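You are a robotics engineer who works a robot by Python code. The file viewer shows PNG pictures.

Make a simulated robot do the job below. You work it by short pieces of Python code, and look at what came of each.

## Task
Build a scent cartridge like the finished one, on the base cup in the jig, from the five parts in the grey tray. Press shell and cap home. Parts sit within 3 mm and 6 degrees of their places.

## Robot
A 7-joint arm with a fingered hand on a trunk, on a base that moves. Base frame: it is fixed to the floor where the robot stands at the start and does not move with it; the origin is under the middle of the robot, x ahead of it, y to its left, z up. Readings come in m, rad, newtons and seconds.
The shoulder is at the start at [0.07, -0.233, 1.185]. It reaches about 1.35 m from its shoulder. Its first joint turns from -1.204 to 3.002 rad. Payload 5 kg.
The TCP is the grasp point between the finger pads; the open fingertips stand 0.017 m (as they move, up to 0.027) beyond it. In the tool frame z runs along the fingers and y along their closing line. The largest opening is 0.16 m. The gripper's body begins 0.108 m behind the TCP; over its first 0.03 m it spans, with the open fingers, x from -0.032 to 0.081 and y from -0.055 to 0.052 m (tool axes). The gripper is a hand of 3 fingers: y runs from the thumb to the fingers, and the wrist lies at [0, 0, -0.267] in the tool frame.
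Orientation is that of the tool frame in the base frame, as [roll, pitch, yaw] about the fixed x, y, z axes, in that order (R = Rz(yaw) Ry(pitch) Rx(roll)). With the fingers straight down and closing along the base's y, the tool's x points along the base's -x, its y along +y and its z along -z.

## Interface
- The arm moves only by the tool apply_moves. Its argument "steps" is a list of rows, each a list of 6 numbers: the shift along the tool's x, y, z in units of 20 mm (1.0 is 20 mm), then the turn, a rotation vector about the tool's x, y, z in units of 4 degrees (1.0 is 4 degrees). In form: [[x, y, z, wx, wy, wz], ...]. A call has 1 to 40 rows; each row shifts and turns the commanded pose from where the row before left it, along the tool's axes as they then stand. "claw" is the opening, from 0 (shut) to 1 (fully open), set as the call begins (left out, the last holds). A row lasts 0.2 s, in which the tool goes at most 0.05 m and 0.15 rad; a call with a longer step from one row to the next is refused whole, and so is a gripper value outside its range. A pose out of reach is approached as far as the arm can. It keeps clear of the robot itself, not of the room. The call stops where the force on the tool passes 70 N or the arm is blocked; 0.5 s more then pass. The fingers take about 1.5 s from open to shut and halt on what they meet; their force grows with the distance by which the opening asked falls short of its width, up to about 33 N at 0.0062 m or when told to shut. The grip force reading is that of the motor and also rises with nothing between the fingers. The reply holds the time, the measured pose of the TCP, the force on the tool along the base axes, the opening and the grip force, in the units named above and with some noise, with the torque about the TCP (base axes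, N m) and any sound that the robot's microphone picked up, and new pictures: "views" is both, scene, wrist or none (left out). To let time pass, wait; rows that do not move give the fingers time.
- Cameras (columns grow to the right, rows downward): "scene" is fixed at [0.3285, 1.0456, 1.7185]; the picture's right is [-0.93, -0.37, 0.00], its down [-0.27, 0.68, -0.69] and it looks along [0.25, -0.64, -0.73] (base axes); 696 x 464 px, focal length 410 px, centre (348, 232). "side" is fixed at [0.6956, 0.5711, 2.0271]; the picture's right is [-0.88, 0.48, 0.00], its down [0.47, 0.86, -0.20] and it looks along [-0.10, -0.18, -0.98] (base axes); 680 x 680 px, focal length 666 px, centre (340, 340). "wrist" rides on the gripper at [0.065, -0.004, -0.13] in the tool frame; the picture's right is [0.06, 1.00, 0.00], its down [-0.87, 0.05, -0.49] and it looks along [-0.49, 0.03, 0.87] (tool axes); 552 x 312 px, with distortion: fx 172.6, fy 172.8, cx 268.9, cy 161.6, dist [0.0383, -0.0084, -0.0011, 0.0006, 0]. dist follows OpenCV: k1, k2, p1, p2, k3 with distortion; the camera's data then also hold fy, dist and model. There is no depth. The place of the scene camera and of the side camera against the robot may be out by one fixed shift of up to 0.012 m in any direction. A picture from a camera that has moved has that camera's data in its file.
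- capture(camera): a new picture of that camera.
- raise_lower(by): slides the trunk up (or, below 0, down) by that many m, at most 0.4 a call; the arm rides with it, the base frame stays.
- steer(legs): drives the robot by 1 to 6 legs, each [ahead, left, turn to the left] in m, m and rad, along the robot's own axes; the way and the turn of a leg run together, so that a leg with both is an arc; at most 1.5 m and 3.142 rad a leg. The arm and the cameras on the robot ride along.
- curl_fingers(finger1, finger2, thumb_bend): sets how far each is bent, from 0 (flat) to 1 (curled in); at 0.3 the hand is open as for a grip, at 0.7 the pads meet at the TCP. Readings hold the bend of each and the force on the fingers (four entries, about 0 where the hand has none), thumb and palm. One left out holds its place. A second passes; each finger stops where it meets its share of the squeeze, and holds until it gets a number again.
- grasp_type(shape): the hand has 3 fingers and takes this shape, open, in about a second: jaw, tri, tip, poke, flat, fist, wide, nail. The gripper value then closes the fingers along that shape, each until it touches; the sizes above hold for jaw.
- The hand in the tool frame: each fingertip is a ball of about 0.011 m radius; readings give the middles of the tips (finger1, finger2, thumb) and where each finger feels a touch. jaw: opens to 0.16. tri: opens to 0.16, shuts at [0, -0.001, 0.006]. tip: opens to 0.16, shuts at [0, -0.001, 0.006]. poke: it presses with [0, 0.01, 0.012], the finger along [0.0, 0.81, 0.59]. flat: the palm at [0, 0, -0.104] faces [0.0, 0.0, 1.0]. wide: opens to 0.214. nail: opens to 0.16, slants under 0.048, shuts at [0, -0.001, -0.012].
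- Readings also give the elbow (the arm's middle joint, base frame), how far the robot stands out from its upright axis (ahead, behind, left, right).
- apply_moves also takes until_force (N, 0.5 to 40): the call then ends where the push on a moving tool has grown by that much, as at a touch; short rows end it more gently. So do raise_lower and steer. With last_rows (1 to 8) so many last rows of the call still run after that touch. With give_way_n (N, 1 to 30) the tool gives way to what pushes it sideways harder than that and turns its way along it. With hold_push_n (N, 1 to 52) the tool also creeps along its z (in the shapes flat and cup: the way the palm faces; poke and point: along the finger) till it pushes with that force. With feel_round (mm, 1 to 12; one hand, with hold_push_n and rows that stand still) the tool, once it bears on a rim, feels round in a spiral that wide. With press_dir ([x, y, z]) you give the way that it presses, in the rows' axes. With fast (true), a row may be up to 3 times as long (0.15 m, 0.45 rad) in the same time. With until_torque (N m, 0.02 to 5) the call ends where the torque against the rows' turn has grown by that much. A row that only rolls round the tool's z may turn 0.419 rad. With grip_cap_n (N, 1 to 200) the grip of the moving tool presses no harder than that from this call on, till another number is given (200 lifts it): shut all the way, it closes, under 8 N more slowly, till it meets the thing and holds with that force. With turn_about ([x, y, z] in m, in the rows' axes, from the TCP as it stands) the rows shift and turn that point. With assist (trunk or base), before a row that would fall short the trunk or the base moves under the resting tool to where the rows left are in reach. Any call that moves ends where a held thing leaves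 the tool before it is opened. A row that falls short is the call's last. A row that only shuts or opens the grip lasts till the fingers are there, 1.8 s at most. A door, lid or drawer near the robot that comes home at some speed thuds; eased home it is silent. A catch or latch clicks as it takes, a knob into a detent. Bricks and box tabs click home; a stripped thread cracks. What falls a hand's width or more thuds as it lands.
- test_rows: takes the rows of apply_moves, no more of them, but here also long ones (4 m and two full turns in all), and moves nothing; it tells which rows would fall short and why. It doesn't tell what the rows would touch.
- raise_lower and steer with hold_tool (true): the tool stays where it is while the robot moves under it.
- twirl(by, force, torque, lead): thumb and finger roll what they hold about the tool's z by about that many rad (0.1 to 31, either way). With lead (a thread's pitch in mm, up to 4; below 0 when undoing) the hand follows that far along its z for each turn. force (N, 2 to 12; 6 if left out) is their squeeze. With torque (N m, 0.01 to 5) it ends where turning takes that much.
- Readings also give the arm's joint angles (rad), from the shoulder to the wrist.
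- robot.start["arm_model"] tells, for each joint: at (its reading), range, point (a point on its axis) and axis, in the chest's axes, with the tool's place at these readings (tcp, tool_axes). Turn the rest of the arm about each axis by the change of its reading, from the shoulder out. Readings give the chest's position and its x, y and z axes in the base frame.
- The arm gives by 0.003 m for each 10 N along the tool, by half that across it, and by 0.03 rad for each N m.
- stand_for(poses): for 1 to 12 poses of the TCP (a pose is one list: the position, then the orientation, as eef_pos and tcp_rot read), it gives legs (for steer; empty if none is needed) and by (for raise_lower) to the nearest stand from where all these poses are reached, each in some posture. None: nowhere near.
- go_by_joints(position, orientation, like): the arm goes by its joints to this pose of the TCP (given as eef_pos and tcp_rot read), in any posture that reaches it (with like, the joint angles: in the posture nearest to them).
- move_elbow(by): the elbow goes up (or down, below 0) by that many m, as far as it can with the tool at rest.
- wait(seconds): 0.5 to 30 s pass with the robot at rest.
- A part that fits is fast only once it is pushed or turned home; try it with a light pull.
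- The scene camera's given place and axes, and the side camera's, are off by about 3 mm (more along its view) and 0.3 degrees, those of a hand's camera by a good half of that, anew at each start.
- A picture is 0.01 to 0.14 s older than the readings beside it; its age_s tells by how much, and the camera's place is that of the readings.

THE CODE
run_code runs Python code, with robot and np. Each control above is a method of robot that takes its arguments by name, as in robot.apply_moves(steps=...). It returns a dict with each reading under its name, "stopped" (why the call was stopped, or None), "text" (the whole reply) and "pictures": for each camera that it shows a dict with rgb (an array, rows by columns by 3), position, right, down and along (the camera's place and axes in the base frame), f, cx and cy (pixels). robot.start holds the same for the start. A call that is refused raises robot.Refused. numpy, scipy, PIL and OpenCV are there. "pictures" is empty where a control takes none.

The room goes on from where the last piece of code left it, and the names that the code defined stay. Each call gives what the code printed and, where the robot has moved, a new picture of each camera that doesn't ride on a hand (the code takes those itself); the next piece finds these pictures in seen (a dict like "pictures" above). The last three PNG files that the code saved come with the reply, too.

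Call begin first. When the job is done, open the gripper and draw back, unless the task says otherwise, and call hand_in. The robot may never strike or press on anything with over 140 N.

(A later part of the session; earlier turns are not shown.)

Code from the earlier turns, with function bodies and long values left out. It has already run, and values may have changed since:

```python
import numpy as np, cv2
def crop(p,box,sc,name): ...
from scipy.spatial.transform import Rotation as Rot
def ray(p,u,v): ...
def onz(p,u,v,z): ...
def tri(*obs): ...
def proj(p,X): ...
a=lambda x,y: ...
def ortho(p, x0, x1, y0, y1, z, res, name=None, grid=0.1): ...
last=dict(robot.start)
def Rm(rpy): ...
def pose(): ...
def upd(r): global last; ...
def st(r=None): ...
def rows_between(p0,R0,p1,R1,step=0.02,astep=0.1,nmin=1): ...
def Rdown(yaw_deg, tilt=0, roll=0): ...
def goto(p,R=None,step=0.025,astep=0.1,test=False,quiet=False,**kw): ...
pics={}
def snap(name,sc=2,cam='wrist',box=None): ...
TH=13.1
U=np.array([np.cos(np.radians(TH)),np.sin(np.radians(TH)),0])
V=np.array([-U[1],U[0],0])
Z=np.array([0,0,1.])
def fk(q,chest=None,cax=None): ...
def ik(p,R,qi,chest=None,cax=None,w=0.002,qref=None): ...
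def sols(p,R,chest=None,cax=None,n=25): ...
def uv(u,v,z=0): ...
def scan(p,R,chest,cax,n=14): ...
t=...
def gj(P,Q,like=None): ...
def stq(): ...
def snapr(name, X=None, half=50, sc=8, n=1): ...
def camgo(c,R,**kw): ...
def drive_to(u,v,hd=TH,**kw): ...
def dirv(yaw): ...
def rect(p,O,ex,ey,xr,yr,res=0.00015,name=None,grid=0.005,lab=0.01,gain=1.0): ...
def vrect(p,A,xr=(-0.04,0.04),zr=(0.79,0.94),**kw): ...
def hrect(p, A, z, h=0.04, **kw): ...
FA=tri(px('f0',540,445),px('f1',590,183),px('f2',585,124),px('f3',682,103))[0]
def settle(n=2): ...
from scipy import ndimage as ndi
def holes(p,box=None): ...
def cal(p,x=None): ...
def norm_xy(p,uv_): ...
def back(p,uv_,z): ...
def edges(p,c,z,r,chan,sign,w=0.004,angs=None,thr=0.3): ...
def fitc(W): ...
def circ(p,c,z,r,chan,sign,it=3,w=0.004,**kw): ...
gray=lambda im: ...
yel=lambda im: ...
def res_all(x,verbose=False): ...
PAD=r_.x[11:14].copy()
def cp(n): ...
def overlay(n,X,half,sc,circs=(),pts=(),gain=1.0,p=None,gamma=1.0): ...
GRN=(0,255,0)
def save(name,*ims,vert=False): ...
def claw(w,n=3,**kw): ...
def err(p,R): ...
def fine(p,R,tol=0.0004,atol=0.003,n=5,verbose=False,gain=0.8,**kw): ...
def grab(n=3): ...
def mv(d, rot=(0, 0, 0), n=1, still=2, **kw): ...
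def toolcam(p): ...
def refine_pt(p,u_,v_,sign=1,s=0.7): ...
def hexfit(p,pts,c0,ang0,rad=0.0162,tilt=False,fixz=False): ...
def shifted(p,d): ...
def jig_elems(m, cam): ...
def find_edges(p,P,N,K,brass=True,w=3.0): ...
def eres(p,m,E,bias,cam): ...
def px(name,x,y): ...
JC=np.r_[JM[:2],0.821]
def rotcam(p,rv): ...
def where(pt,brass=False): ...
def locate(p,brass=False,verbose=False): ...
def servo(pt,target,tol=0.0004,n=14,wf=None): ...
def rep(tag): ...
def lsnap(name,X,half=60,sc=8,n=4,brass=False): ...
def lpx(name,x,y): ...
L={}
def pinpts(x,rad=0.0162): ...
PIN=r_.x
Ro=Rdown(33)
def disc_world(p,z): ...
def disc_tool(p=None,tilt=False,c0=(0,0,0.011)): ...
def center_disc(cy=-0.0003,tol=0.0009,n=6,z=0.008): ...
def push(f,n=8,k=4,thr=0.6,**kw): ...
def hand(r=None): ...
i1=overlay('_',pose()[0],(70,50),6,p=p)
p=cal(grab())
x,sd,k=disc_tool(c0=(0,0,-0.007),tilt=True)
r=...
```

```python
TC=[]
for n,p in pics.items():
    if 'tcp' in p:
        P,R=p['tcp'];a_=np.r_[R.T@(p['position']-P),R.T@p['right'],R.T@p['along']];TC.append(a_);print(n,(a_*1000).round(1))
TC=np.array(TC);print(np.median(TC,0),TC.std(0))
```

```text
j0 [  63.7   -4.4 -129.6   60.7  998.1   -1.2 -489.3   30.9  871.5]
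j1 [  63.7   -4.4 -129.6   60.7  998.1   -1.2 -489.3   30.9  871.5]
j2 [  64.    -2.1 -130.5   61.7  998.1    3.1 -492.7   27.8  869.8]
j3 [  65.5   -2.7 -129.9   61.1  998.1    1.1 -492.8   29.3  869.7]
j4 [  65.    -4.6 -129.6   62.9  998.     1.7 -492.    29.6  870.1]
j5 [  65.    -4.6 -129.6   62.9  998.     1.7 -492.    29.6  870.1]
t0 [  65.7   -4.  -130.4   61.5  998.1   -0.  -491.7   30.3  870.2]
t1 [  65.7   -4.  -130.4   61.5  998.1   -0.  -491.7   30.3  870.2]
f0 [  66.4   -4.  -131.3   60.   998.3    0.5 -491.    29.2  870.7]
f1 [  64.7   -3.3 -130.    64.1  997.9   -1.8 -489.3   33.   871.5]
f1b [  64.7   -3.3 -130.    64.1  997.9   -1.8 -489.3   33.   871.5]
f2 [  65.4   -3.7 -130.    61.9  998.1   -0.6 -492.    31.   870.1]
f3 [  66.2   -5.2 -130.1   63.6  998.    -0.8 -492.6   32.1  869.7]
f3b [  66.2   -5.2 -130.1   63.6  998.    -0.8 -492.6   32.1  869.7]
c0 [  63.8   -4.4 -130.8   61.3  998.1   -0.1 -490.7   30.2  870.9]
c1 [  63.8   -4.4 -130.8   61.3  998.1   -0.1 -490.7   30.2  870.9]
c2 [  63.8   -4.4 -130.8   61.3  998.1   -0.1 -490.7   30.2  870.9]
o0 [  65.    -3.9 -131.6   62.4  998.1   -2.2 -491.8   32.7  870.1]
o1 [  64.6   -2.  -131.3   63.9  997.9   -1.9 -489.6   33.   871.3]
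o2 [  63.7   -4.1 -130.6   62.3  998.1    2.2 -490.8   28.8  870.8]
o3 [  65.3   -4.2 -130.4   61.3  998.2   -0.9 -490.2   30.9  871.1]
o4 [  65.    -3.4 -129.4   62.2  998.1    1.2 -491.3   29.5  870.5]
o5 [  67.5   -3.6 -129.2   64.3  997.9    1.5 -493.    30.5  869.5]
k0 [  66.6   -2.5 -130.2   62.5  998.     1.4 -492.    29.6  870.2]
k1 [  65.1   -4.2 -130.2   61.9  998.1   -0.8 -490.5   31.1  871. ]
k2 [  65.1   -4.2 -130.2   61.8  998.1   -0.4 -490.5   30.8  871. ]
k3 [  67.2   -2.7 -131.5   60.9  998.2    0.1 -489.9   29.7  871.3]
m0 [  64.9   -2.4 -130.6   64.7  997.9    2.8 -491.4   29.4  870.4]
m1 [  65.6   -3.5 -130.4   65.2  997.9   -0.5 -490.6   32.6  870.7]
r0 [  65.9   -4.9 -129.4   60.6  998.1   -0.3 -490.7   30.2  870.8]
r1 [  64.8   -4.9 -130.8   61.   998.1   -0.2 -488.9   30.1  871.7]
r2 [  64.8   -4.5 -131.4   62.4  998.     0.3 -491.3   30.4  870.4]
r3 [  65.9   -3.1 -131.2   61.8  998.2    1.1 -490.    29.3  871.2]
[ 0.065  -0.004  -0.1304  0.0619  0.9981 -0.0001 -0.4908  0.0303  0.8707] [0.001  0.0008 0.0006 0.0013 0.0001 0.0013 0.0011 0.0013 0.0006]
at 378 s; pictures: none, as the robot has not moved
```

```python
m_=TC.mean(0);rt=m_[3:6]/np.linalg.norm(m_[3:6]);al=m_[6:9]-rt*(m_[6:9]@rt);al/=np.linalg.norm(al);dn=np.cross(al,rt)
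TC0=dict(position=np.array([0.065,-0.004,-0.130]),right=rt,down=dn,along=al);TC1=cal(TC0);print(TC0,TC1)
def toolcam(p):
    q=dict(p);q.update(TC1);return q
def tool_from_cam(q):
    B=np.stack([q['right'],q['down'],q['along']],1);Bt=np.stack([TC1['right'],TC1['down'],TC1['along']],1)
    R=B@Bt.T;return q['position']-R@TC1['position'],R
_loc=locate
def locate(p,brass=False,verbose=False):
    q=_loc(p,brass,verbose);q['tcp']=tool_from_cam(q);return q
def holes2(p):
    # also holes that show something bright behind them
    im=np.asarray(p['rgb'],float);o=(im[...,0]-im[...,2]>45)&(im[...,0]>1.35*im[...,1])
    lb,n=ndi.label(o);k=np.argmax(np.bincount(lb.ravel())[1:])+1;m=ndi.binary_fill_holes(lb==k)
    mi=ndi.binary_erosion(m,iterations=2)
    g=im[...,0]-im[...,2];bg=ndi.grey_closing(g,size=(9,9));d=(bg-g)/np.maximum(bg,20)*mi;ds=ndi.gaussian_filter(d,0.8)
    pk=np.argwhere((ds==ndi.maximum_filter(ds,7))&(ds>0.15));pk=sorted(pk,key=lambda x:-ds[x[0],x[1]])[:6]
    out=[]
    for y,x in pk:
        w_=np.clip(d[y-4:y+5,x-4:x+5]-0.2*d[y,x],0,None);yy,xx=np.mgrid[-4:5,-4:5]
        out.append([x+(w_*xx).sum()/w_.sum(),y+(w_*yy).sum()/w_.sum()])
    return np.array(out)
def disc_tool(p=None,tilt=False,c0=(0,0,-0.007),hf=None):
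    p=p or grab(4);tc=toolcam(p);h=(hf or holes2)(p)
    W=back(tc,h,c0[2]);d=W-W.mean(0);a0=np.angle(np.sum(np.exp(6j*np.arctan2(d[:,1],d[:,0]))))/6
    x,sd=hexfit(tc,h,np.r_[W.mean(0)[:2],c0[2]],a0,tilt=tilt);return x,sd,len(h)
p=grab(6)
print(disc_tool(p,True));print(disc_tool(p,False));print(disc_tool(p,True,hf=holes))
print('on tray',disc_tool(pics['r2'],True,c0=(0,0,0.011)))
org=lambda im:im[...,0]-im[...,2]
tc=toolcam(p);x=disc_tool(p,True)[0]
# the outline, in the tool frame
print(circ(tc,x[:2],x[2],0.0255,org,-1,angs=list(range(-50,51,6))+list(range(130,231,6)))[:2])
im=np.asarray(p['rgb']);d=rect(tc,np.r_[x[:2],x[2]],np.array([0,1.,0]),np.array([-1.,0,0]),(-0.03,0.03),(-0.03,0.03),res=0.00007,name='a',grid=0.002)
```

```text
{'position': array([ 0.065, -0.004, -0.13 ]), 'right': array([0.0622, 0.9981, 0.0001]), 'down': array([-0.8689,  0.0542, -0.4919]), 'along': array([-0.491 ,  0.0305,  0.8706])} {'position': array([ 0.0671, -0.0039, -0.1287]), 'right': array([ 0.0679,  0.9977, -0.006 ]), 'down': array([-0.8644,  0.0558, -0.4997]), 'along': array([-0.4982,  0.0391,  0.8662])}
(array([ 0.0001,  0.0004, -0.0056, -0.2365, -0.0334, -0.0428,  0.0162]), np.float64(0.09551711572093287), 6)
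(array([ 0.0007,  0.0004, -0.0068, -0.2293,  0.    ,  0.    ,  0.0162]), np.float64(0.21294179998266344), 6)
(array([-0.0003,  0.0004, -0.0058, -0.2357, -0.0469,  0.0271,  0.0162]), np.float64(0.11308168066191948), 6)
on tray (array([-0.0008,  0.0021,  0.0121, -0.2622,  0.0032, -0.0016,  0.0162]), np.float64(0.065513429524976), 6)
(array([0.0003, 0.0006, 0.026 ]), np.float64(0.0002902182976278361))
at 378 s; pictures: a.png
```

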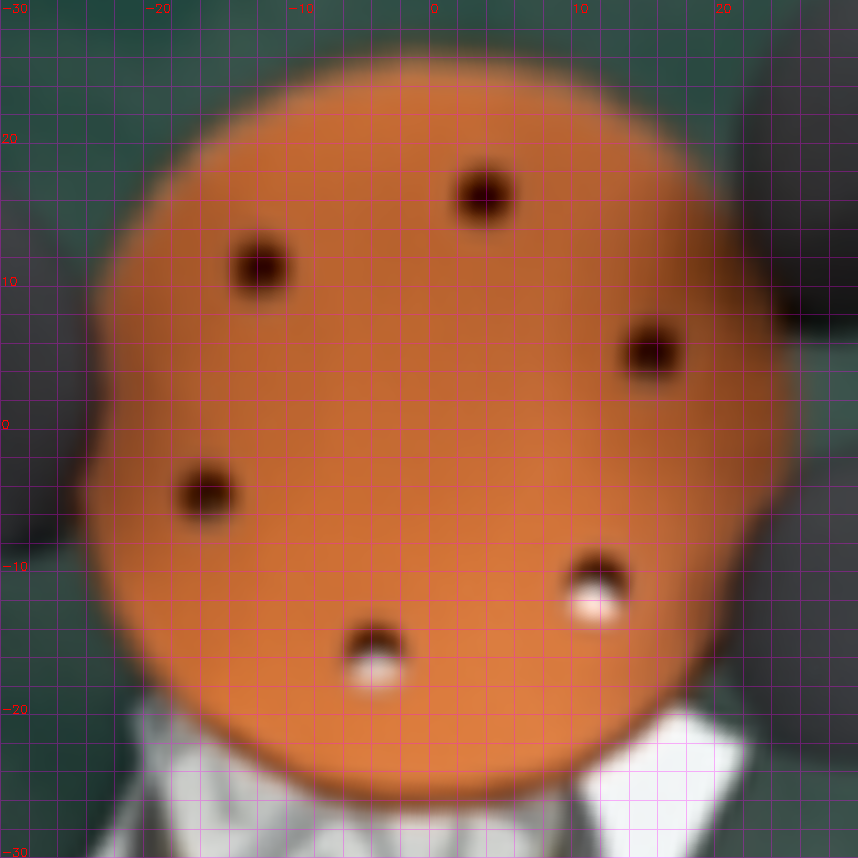

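```python
mv(-V*0.10,n=5)
p=grab(8);xa=disc_tool(p,True,hf=holes);xb=disc_tool(p,True);print(xa,xb,sep='\n')
i0=overlay('_',pose()[0],(50,40),6,p=cal(p))
DT=(xa[0]+xb[0])/2
def disc_pose(q,DT,th=0.006):
    P,R=q['tcp'];Rt=Rot.from_rotvec([DT[4],DT[5],0]).as_matrix();n=R@Rt[:,2]
    c=P+R@DT[:3]+n*th;hd=R@Rt@np.array([np.cos(DT[3]),np.sin(DT[3]),0])
    da=(PIN[3]-np.arctan2(hd[1],hd[0])+np.pi/6)%(np.pi/3)-np.pi/6
    rot=np.cross(n,-Z)+Z*da
    return c,rot
mv(V*0.10,n=5)
for i in range(2):
    q=locate(cal(grab()));c,rot=disc_pose(q,DT);print(c,np.degrees(rot),q['n'])
    mv(np.r_[PIN[:2]-c[:2],(0.915 if i==0 else 0.906)-c[2]],rot,n=4)
q=locate(cal(grab()));c,rot=disc_pose(q,DT);print(c,(c-PIN[:3])*1000,np.degrees(rot),q['n']);hand()
print(disc_tool(None,True))
save('a',i0,overlay('_',c,(70,70),6,p=q,pts=[(pinpts(PIN),GRN)]))
```

```text
(array([-0.    ,  0.0004, -0.0062, -0.2345, -0.0603,  0.0096,  0.0162]), np.float64(0.15236964240662343), 6)
(array([ 0.    ,  0.0004, -0.0054, -0.2385, -0.0241, -0.0263,  0.0162]), np.float64(0.0751928338823479), 6)
[0.3725 0.6564 0.9573] [-0.7849 -2.4223 -0.4213] 85
[0.3799 0.6593 0.9144] [-0.2807  0.1476  0.0244] 78
[0.3806 0.6597 0.9059] [1.0359 0.2913 6.0916] [ 0.2845 -0.3107 -0.0178] 75
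   w 0.0409 ff 4.7 [1.5, 2.5, 0.1, 0.0, 4.0, 0.1] tips [ 15.   31.3 -12.3 -14.2  32.  -11.9   0.5 -32.  -12.7] touch [[8.9, 24.7, -2.8], [-8.8, 24.8, -3.0], [-2.7, -23.7, -1.9]]
(array([ 0.0001,  0.0004, -0.0055, -0.2356, -0.0193, -0.0338,  0.0162]), np.float64(0.06686518918256477), 6)
at 384 s; pictures: scene, side, a.png
```

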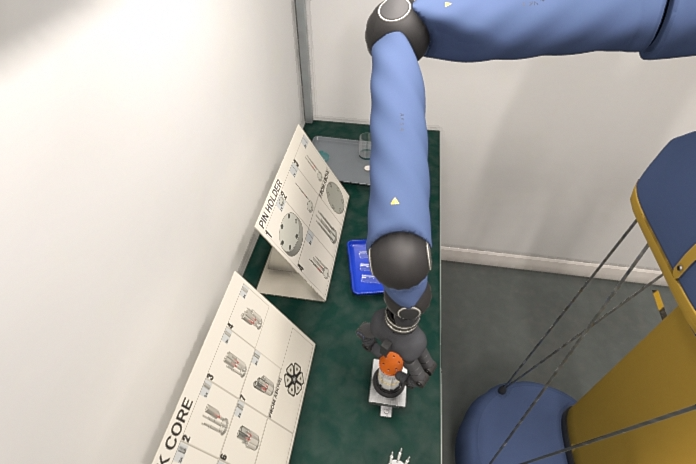

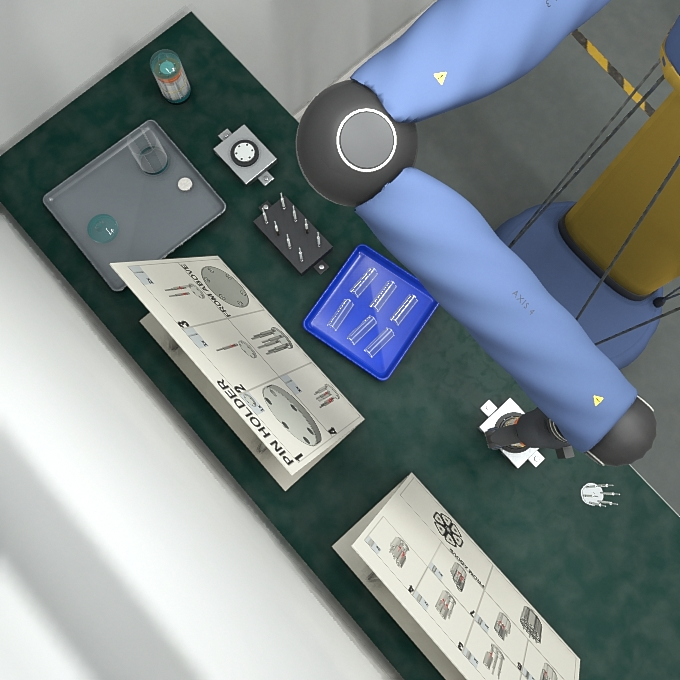

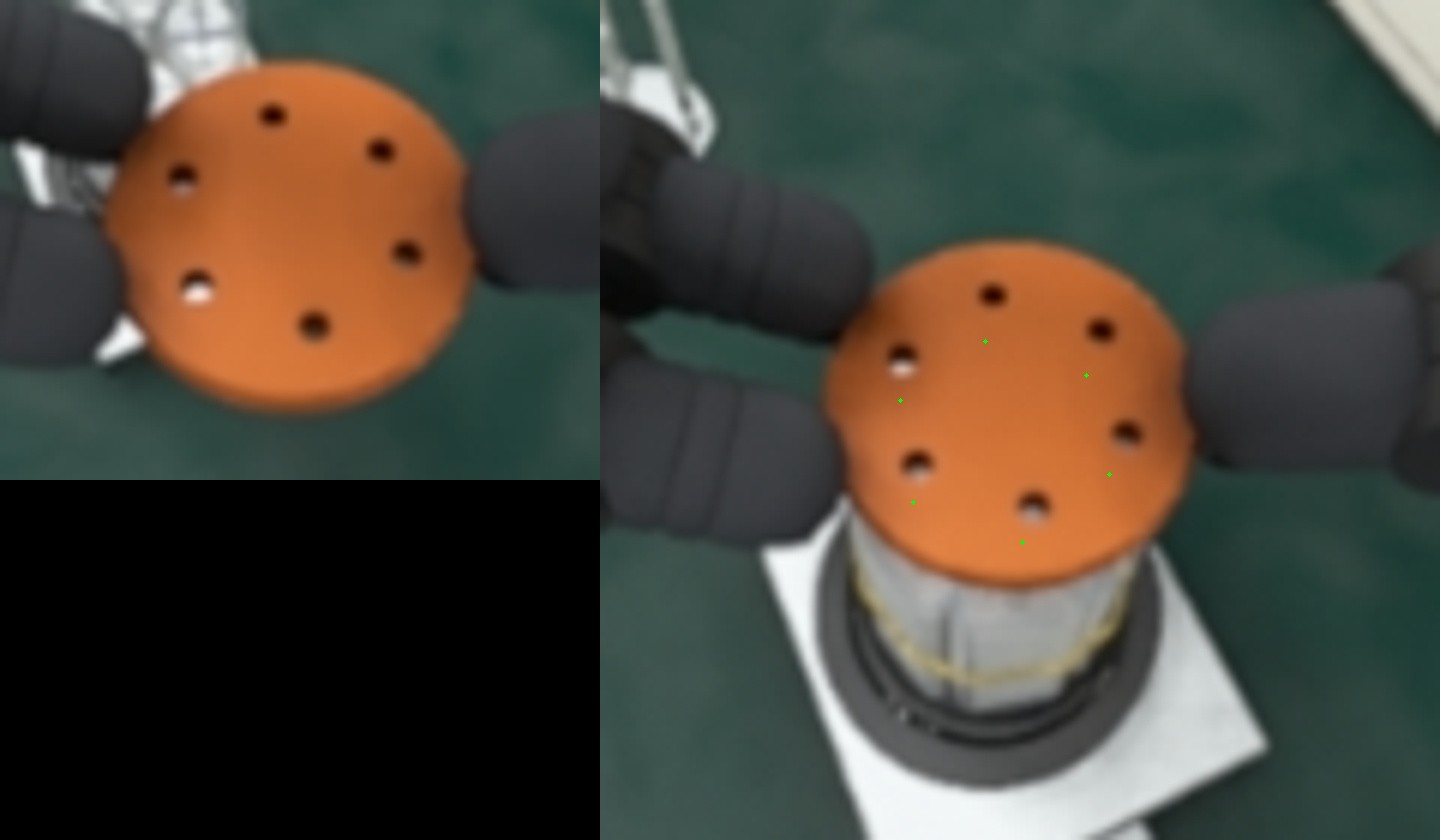

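```python
def dstate(tag=''):
    p=grab(2);q=locate(cal(p));c,rot=disc_pose(q,DT);x=disc_tool(p,False)[0]
    print(tag,'off',((c-PIN[:3])*1000).round(2),'rot',np.degrees(rot).round(2),'F',last.get('mean force'),'inhand',(x[:3]*1000).round(1),q['n']);return c,rot,q
c,rot,q=dstate()
for i in range(8):
    e=PIN[:3]+Z*0.0025-c
    if np.linalg.norm(e[:2])<0.0004 and abs(e[2])<0.0012:break
    mv(e*np.array([0.7,0.7,0.8]),still=4);c,rot,q=dstate()
    if last['mean force'][2]>1:break
```

```text
off [1.04 0.29 6.07] rot [ 0.29 -0.31 -0.02] F [-0.61, -0.29, 0.19] inhand [ 0.6  0.4 -6.4] 75
 off [1.   0.26 3.32] rot [ 0.33 -0.28 -0.01] F [0.13, -0.45, -0.02] inhand [ 0.6  0.4 -6.3] 73
 off [ 0.08 -0.34  4.18] rot [ 0.28 -0.31 -0.01] F [0.33, 0.01, -0.25] inhand [ 0.6  0.4 -6.3] 74
 off [ 0.03 -0.41  2.04] rot [ 0.25 -0.33 -0.02] F [0.05, 0.04, 0.09] inhand [ 0.6  0.4 -6.3] 73
 off [ 0.04 -0.42  2.05] rot [ 0.25 -0.34 -0.03] F [-0.1, -0.08, -0.01] inhand [ 0.6  0.4 -6.4] 73
 off [-0.39  0.32  3.03] rot [ 0.18 -0.35 -0.01] F [0.16, 0.06, -0.1] inhand [ 0.5  0.4 -6.2] 77
 off [-0.48  0.46  2.05] rot [ 0.33 -0.32  0.03] F [-0.05, -0.08, -0.25] inhand [ 0.   0.5 -5.5] 74
 off [0.44 0.58 2.78] rot [ 0.3  -0.34 -0.05] F [-0.13, -0.3, -0.06] inhand [ 0.1  0.5 -5.5] 74
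 off [-0.23  0.19  2.85] rot [ 0.21 -0.37 -0.01] F [-0.22, -0.48, -0.01] inhand [ 0.1  0.5 -5.5] 74
at 393 s; pictures: scene, side
```

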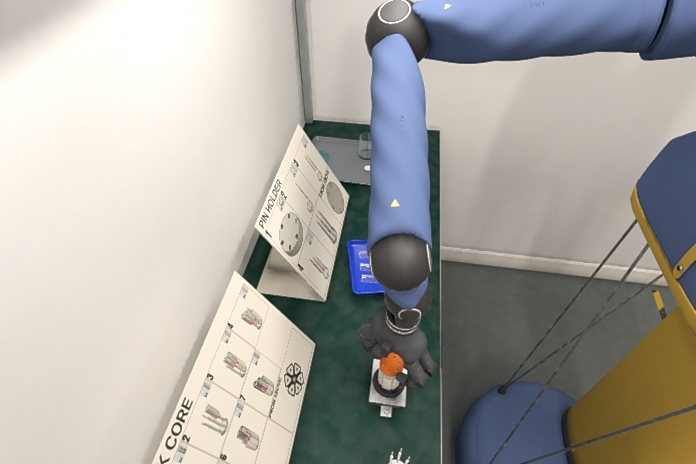

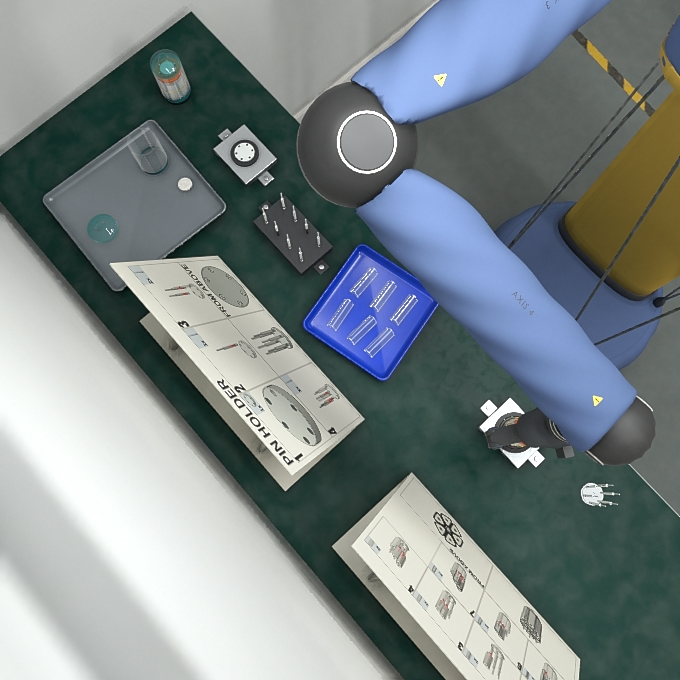

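```python
ims=[]
for i in range(4):
    e=PIN[:3]-c
    mv(np.r_[e[:2]*0.4,-0.002],still=5);c,rot,q=dstate()
    ims.append(overlay('_',c,(45,40),7,p=q,pts=[(pinpts(PIN),GRN)]))
    if last['mean force'][2]>0.8 or last['stopped']:break
hand()
save('a',np.hstack(ims[:2]),*( [np.hstack(ims[2:])] if len(ims)>2 else []),vert=True)
```

```text
off [-0.33  0.12  0.13] rot [ 0.22 -0.33  0.01] F [0.02, -0.07, -0.42] inhand [-0.   0.5 -5.3] 73
 off [ 0.05 -0.85 -1.82] rot [ 0.2  -0.39 -0.02] F [-0.01, -0.07, -0.51] inhand [ 0.   0.5 -5.3] 72
 off [-0.08 -0.87 -3.47] rot [ 0.25 -0.36 -0.03] F [0.1, -0.08, -0.04] inhand [-0.   0.5 -5.2] 70
 off [ 0.21  0.48 -5.85] rot [ 0.28 -0.35  0.  ] F [0.08, 0.29, -0.2] inhand [ 0.   0.5 -5.4] 71
   w 0.0406 ff 4.8 [2.1, 2.1, 0.0, 0.0, 4.1, 0.0] tips [ 15.   31.3 -12.3 -15.1  31.4 -10.2   0.5 -32.  -12.7] touch [[9.0, 25.1, -2.7], [-9.9, 24.5, -3.1], [-2.1, -23.8, -2.3]]
at 398 s; pictures: scene, side, a.png
```

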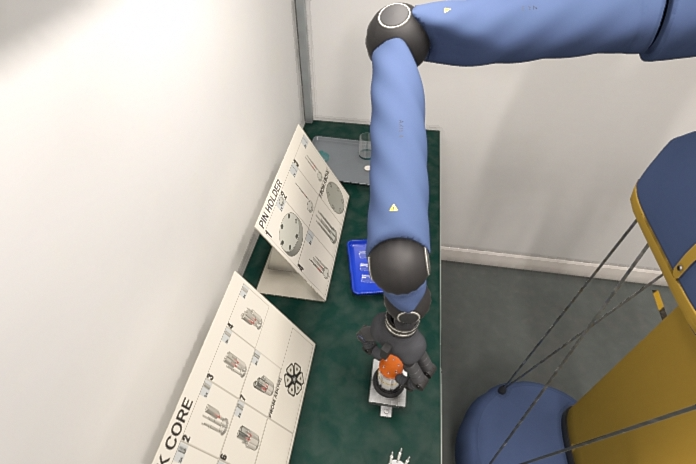

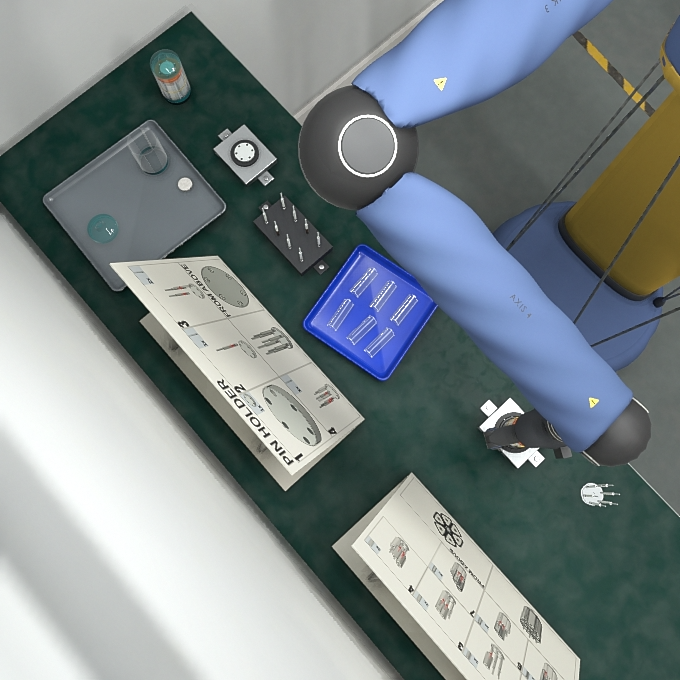

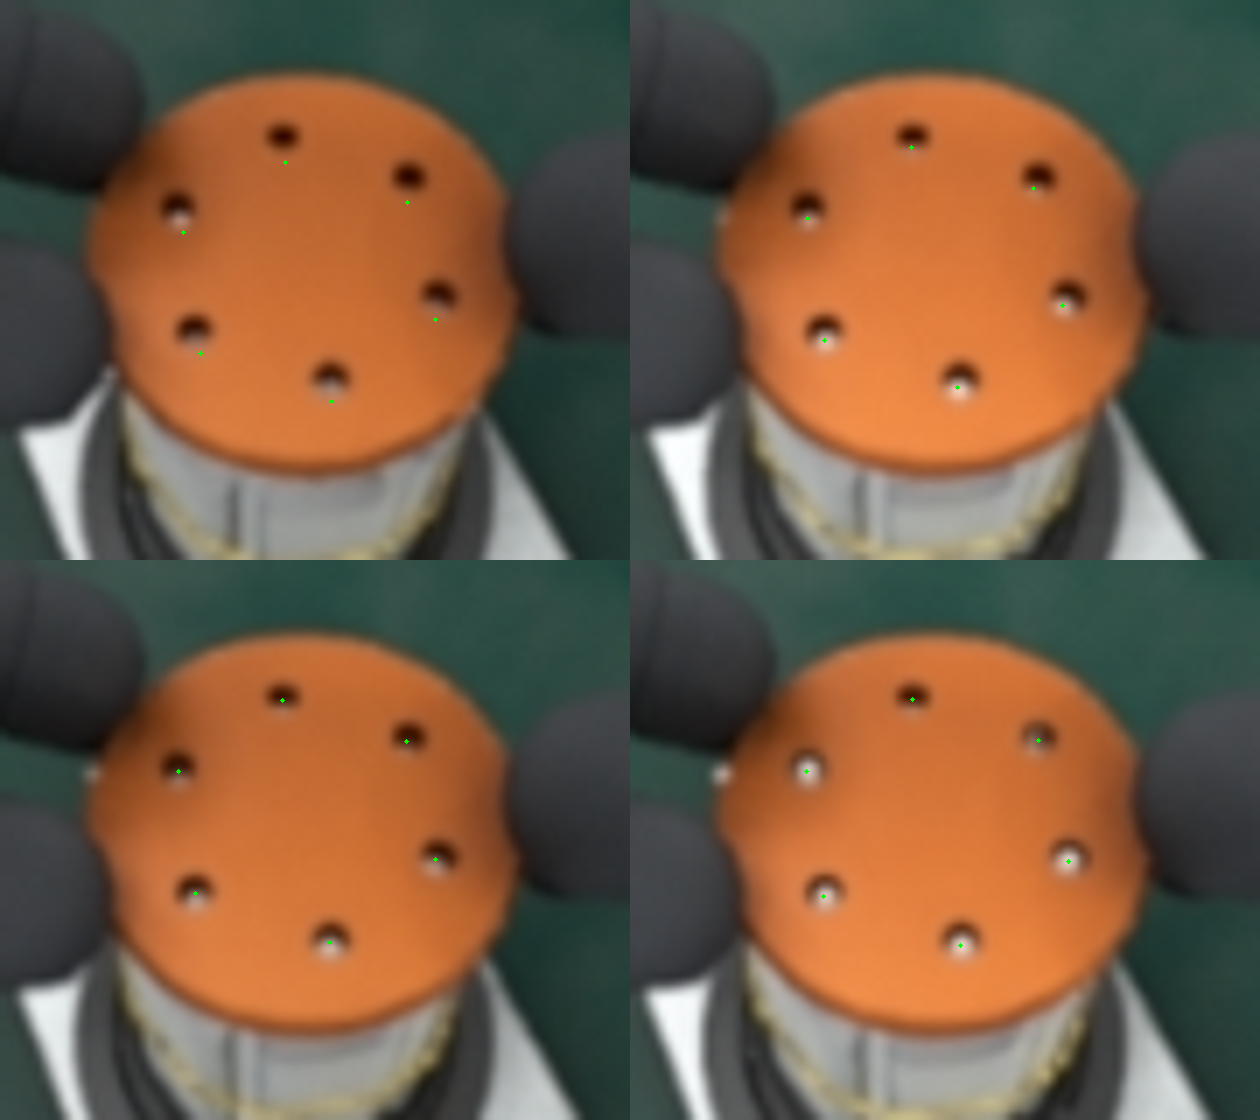

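```python
for i in range(6):
    e=PIN[:3]-c
    mv(np.r_[e[:2]*0.4,-0.0018],still=5);c,rot,q=dstate()
    if last['mean force'][2]>0.8 or last['stopped']:break
hand()
save('a',overlay('_',c,(60,60),7,p=q,pts=[(pinpts(PIN),GRN)]))
```

```text
off [ 0.01  0.35 -7.61] rot [ 0.25 -0.35 -0.04] F [0.16, -0.22, -0.24] inhand [ 0.   0.4 -5.8] 71
 off [-0.03  0.31 -8.73] rot [ 0.23 -0.37  0.01] F [-0.24, 0.11, -0.13] inhand [ 0.2  0.3 -6.6] 71
 off [  0.08  -0.61 -10.29] rot [ 0.22 -0.31 -0.03] F [-0.22, 0.38, 1.59] inhand [ 0.8  0.2 -8.2] 68
   w 0.0408 ff 5.3 [1.9, 3.1, 0.0, 0.0, 5.0, 0.0] tips [ 15.   31.3 -12.3 -14.4  32.3 -11.8   0.5 -32.  -12.7] touch [[9.0, 24.9, -1.8], [-8.9, 24.9, -1.5], [-2.0, -23.8, -1.8]]
at 402 s; pictures: scene, side, a.png
```

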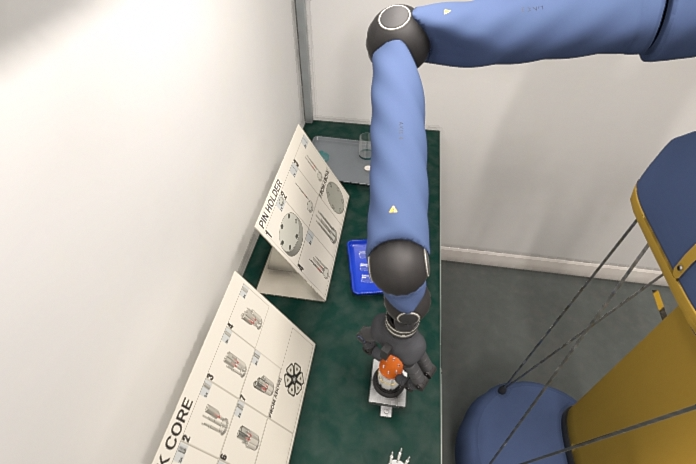

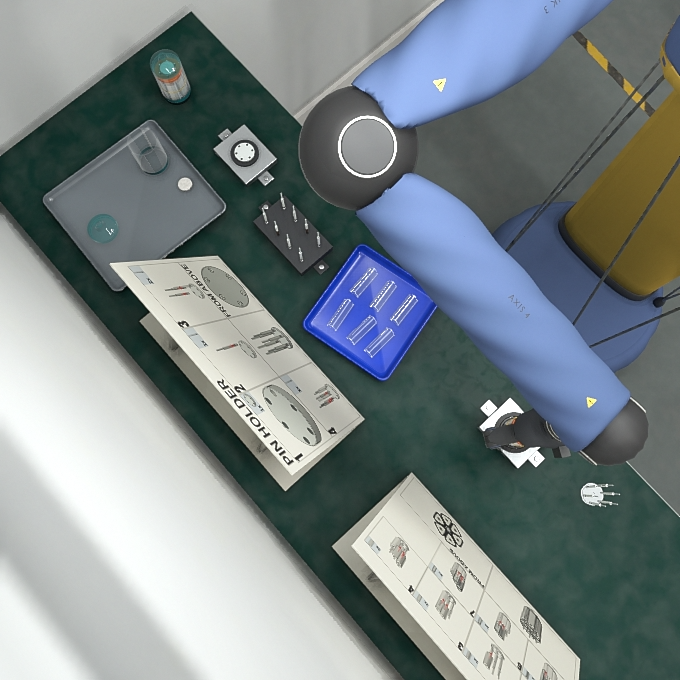

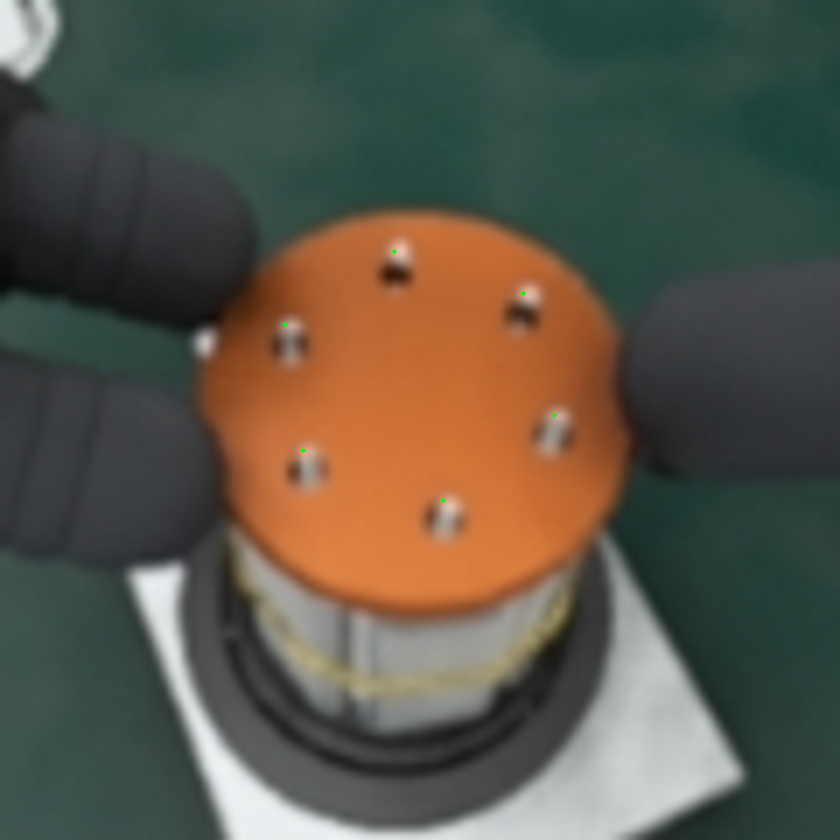

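```python
claw(0.36,7);hand()
lsnap('d1',JC+Z*0.075,60,7)
mv((0,0,0.07),n=5);st()
upd(robot.grasp_type(shape='jaw'))
# side view from the right along the bench
yw2=TH+75;R2=Rdown(yw2,52);d2=dirv(yw2)
print(camgo(JC*[1,1,0]-d2*0.16+Z*1.0,R2,test=True))
camgo(JC*[1,1,0]-d2*0.17+Z*1.03,R2);stq()
print(camgo(JC*[1,1,0]-d2*0.135+Z*0.92,R2,test=True))
```

```text
w 0.0569 ff 0.0 [0.1, 0.1, 0.0, 0.0, 0.1, 0.0] tips [ 15.   39.7  -5.4 -15.1  39.8  -4.9   0.1 -41.7  -5.9] touch []
d1 n 77 0.12 tcp [0.3802 0.6586 0.8891]
t 406.4 pos [0.3812 0.6618 0.9595] rot [-3.104 -0.014 -1.851] F [0.2, -0.1, -0.1] T [0.02, -0.01, -0.02] w 0.0569 ff 0.0 stop None
every row is in reach
fingertips at the last pose, as now bent (base frame): [[0.284, 0.638, 0.954], [0.285, 0.656, 0.978], [0.463, 0.641, 0.967]]
t 409.8 pos [0.3729 0.6286 1.0007] rot [-3.14   0.902 -1.6  ] F [0.3, -0.9, 0.7] T [0.04, 0.01, 0.01] w 0.1598 ff 0.0 stop None
   q [ 1.251  0.792 -1.92   2.199 -0.23  -0.353 -0.393] elb [ 0.41 -0.15  1.36] chest [-0.05  0.45  1.5 ]
every row is in reach
fingertips at the last pose, as now bent (base frame): [[0.284, 0.666, 0.875], [0.285, 0.684, 0.899], [0.467, 0.668, 0.888]]
at 410 s; pictures: scene, side, d1.png
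```

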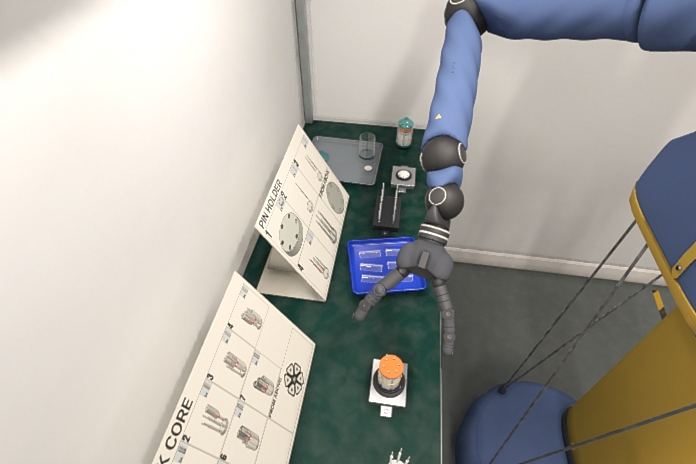

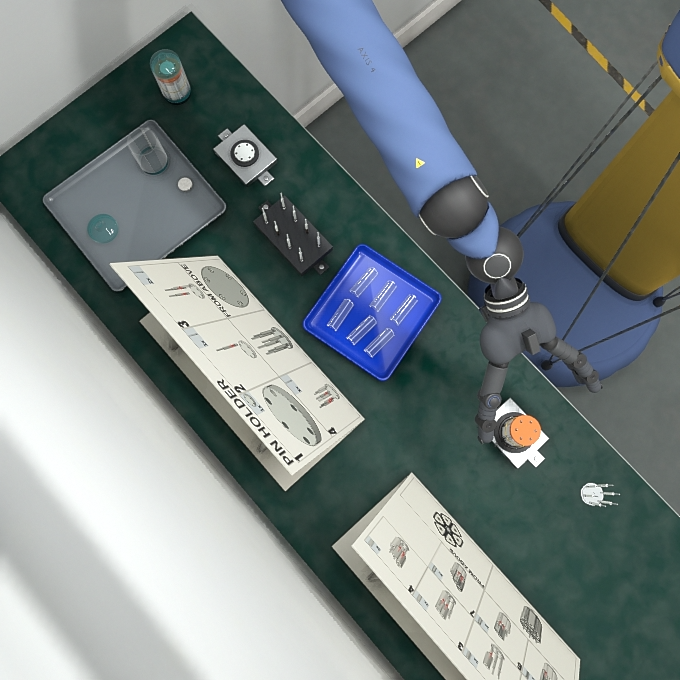

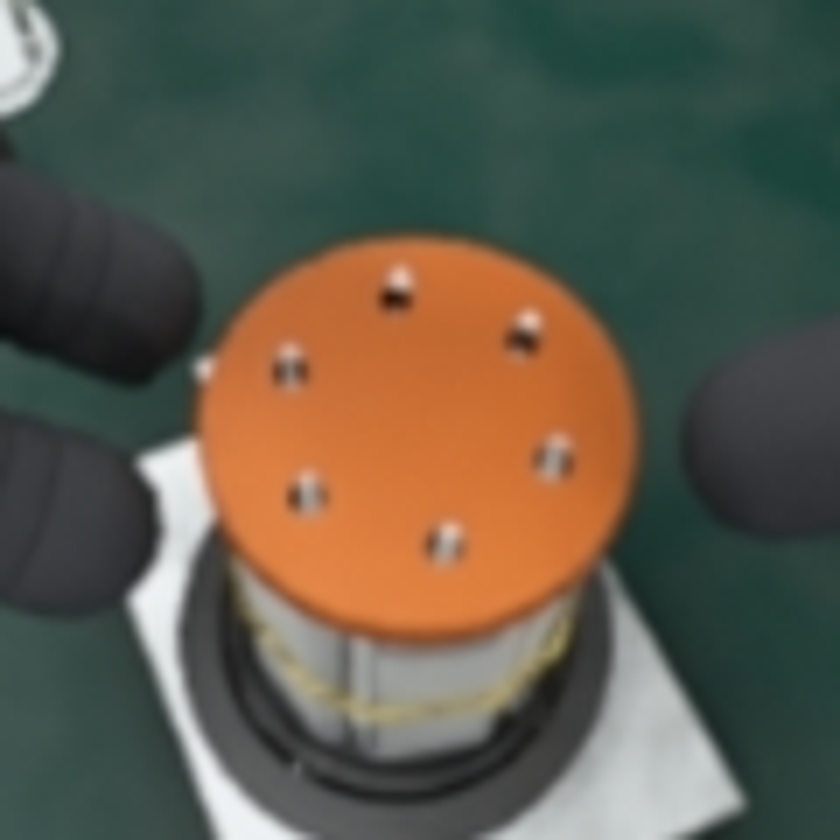

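```python
R2=Rdown(yw2,56)
def sideview(name,dist=0.13,z=0.906):
    camgo(JC*[1,1,0]-d2*0.18+Z*0.95,R2,quiet=True)
    camgo(JC*[1,1,0]-d2*dist+Z*z,R2,until_force=3);settle();stq()
    p=grab(6);L[name]=cal(p);return L[name]
p=sideview('s1')
save('a',vrect(p,JC,zr=(0.806,0.956)),vrect(cp('f3'),FA,zr=(0.79,0.94)))
camgo(JC*[1,1,0]-d2*0.18+Z*0.95,R2,quiet=True);camgo(JC*[1,1,0]-d2*0.17+Z*1.06,Rdown(yw2,45));
```

```text
t 414.0 pos [0.3726 0.6752 0.8889] rot [ 3.13   0.979 -1.615] F [0.5, 0.2, -0.3] T [-0.01, 0.01, -0.02] w 0.1598 ff 0.0 stop None
   q [ 1.07   0.682 -1.943  1.986 -0.024 -0.274 -0.571] elb [ 0.41 -0.1   1.27] chest [-0.05  0.45  1.5 ]
t 418.0 pos [0.3755 0.6277 1.0132] rot [ 3.139  0.781 -1.607] F [-0.1, 0.1, 0.0] T [0.01, -0.01, 0.02] w 0.1598 ff 0.1 stop None
at 418 s; pictures: scene, side, a.png
```

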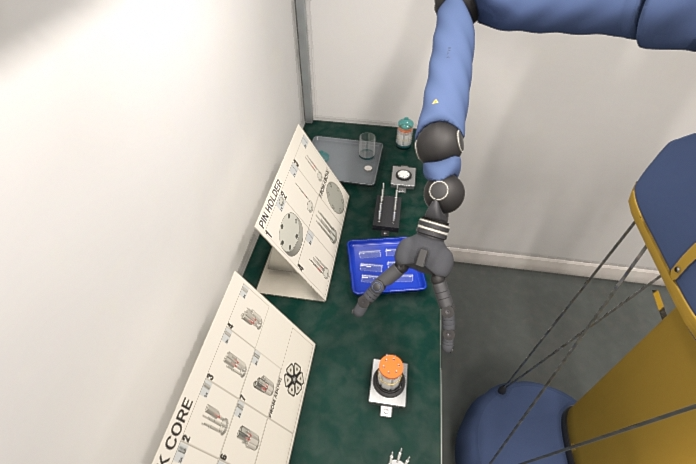

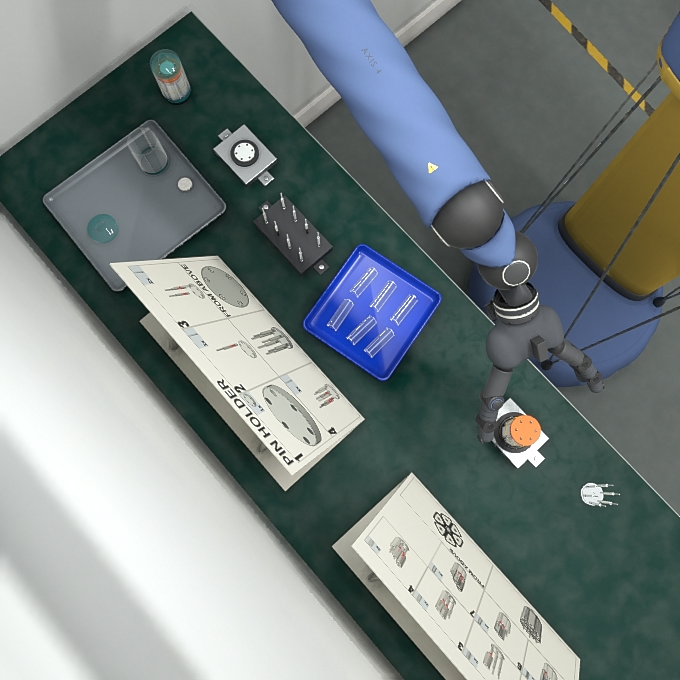

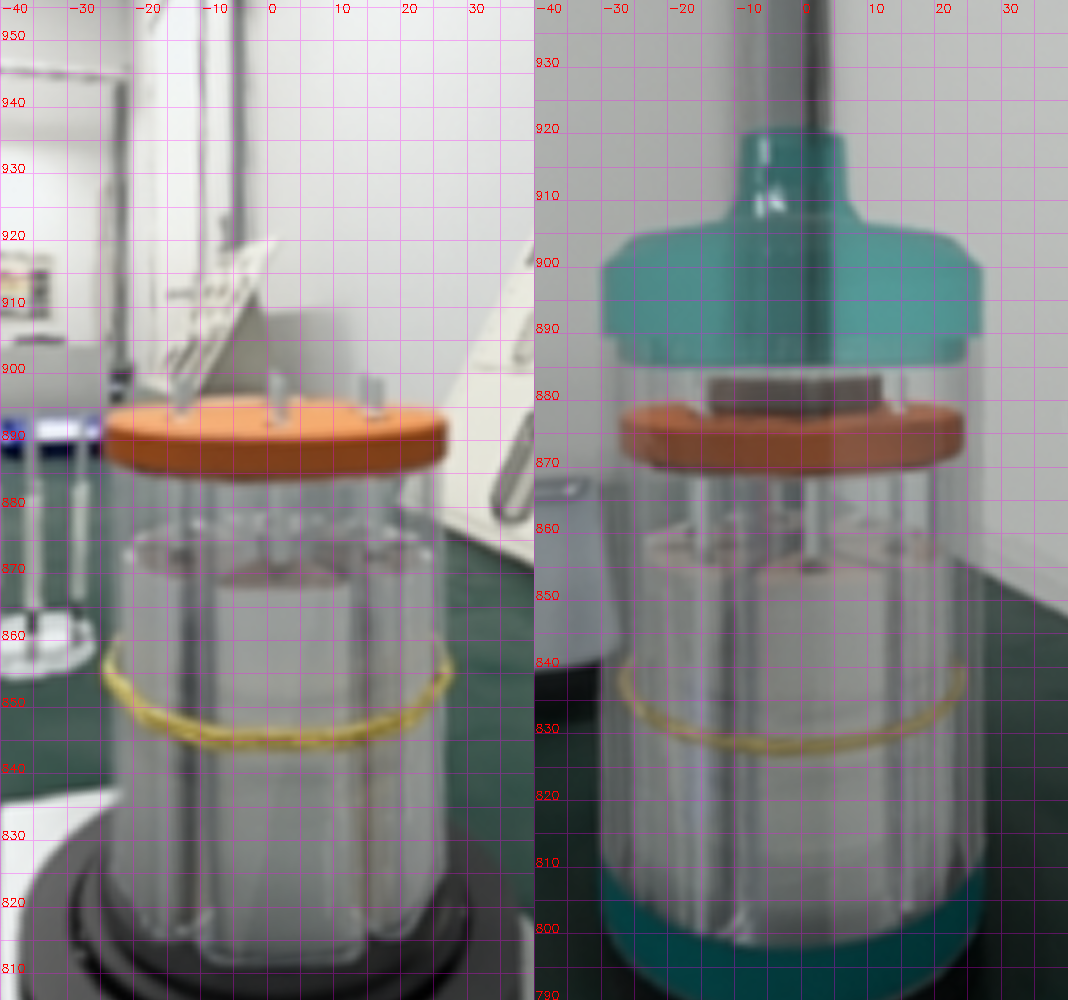

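```python
goto(uv(0.52,0.35,1.03),Rdown(80),astep=0.12);stq()
goto(uv(0.62,-0.2,1.0),Rdown(40),step=0.04,claw=0.3);stq()
goto(uv(0.70,-0.225,0.93),Rdown(TH+10),step=0.02);settle();stq()
snapr('e0',n=4)
p=cp('e0')
def uvrect(p,u0,v0,z,h,res=0.0004,**kw): return rect(p,uv(u0,v0,z),-V,U,(-h,h),(-h,h),res=res,grid=0.01,lab=0.02,**kw)
print(t(PAD),PAD@U,PAD@V)
save('a',uvrect(p,PAD@U,PAD@V,0.804,0.13),uvrect(p,PAD@U,PAD@V,0.820,0.13))
print(tri(px('o5',795,120),px('k0',215,325)))
```

```text
t 420.8 pos [0.4277 0.4564 1.032 ] rot [-3.136  0.    -1.747] F [-0.7, 0.1, -0.5] T [-0.01, 0.0, -0.01] w 0.1598 ff 0.2 stop None
   q [ 1.717  0.557 -2.037  2.182 -1.183 -0.124  0.422] elb [ 0.51 -0.04  1.56] chest [-0.05  0.45  1.51]
t 424.1 pos [ 0.6523 -0.0545  0.9967] rot [ 3.136  0.001 -2.442] F [-1.4, -0.4, -0.2] T [0.07, -0.06, 0.01] w 0.0485 ff 0.1 stop None
   q [ 1.745  1.232 -2.136  1.613 -1.166  0.04  -0.086] elb [ 0.24 -0.29  1.53] chest [-0.05  0.44  1.51]
t 425.9 pos [ 0.7316 -0.0595  0.9308] rot [-3.139 -0.002 -2.736] F [-0.3, 0.1, 0.0] T [0.01, -0.02, 0.02] w 0.0485 ff 0.0 stop None
   q [ 1.602  1.08  -2.101  1.342 -1.082  0.113  0.127] elb [ 0.31 -0.26  1.49] chest [-0.05  0.44  1.5 ]
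[ 0.65 -0.22  0.81] 0.6547080442498097 -0.21696276506025342
(array([0.6543, 0.0089, 0.846 ]), [0.004413978257597627, 0.00441397825759766])
at 427 s; pictures: scene, side, e0.png, a.png
```

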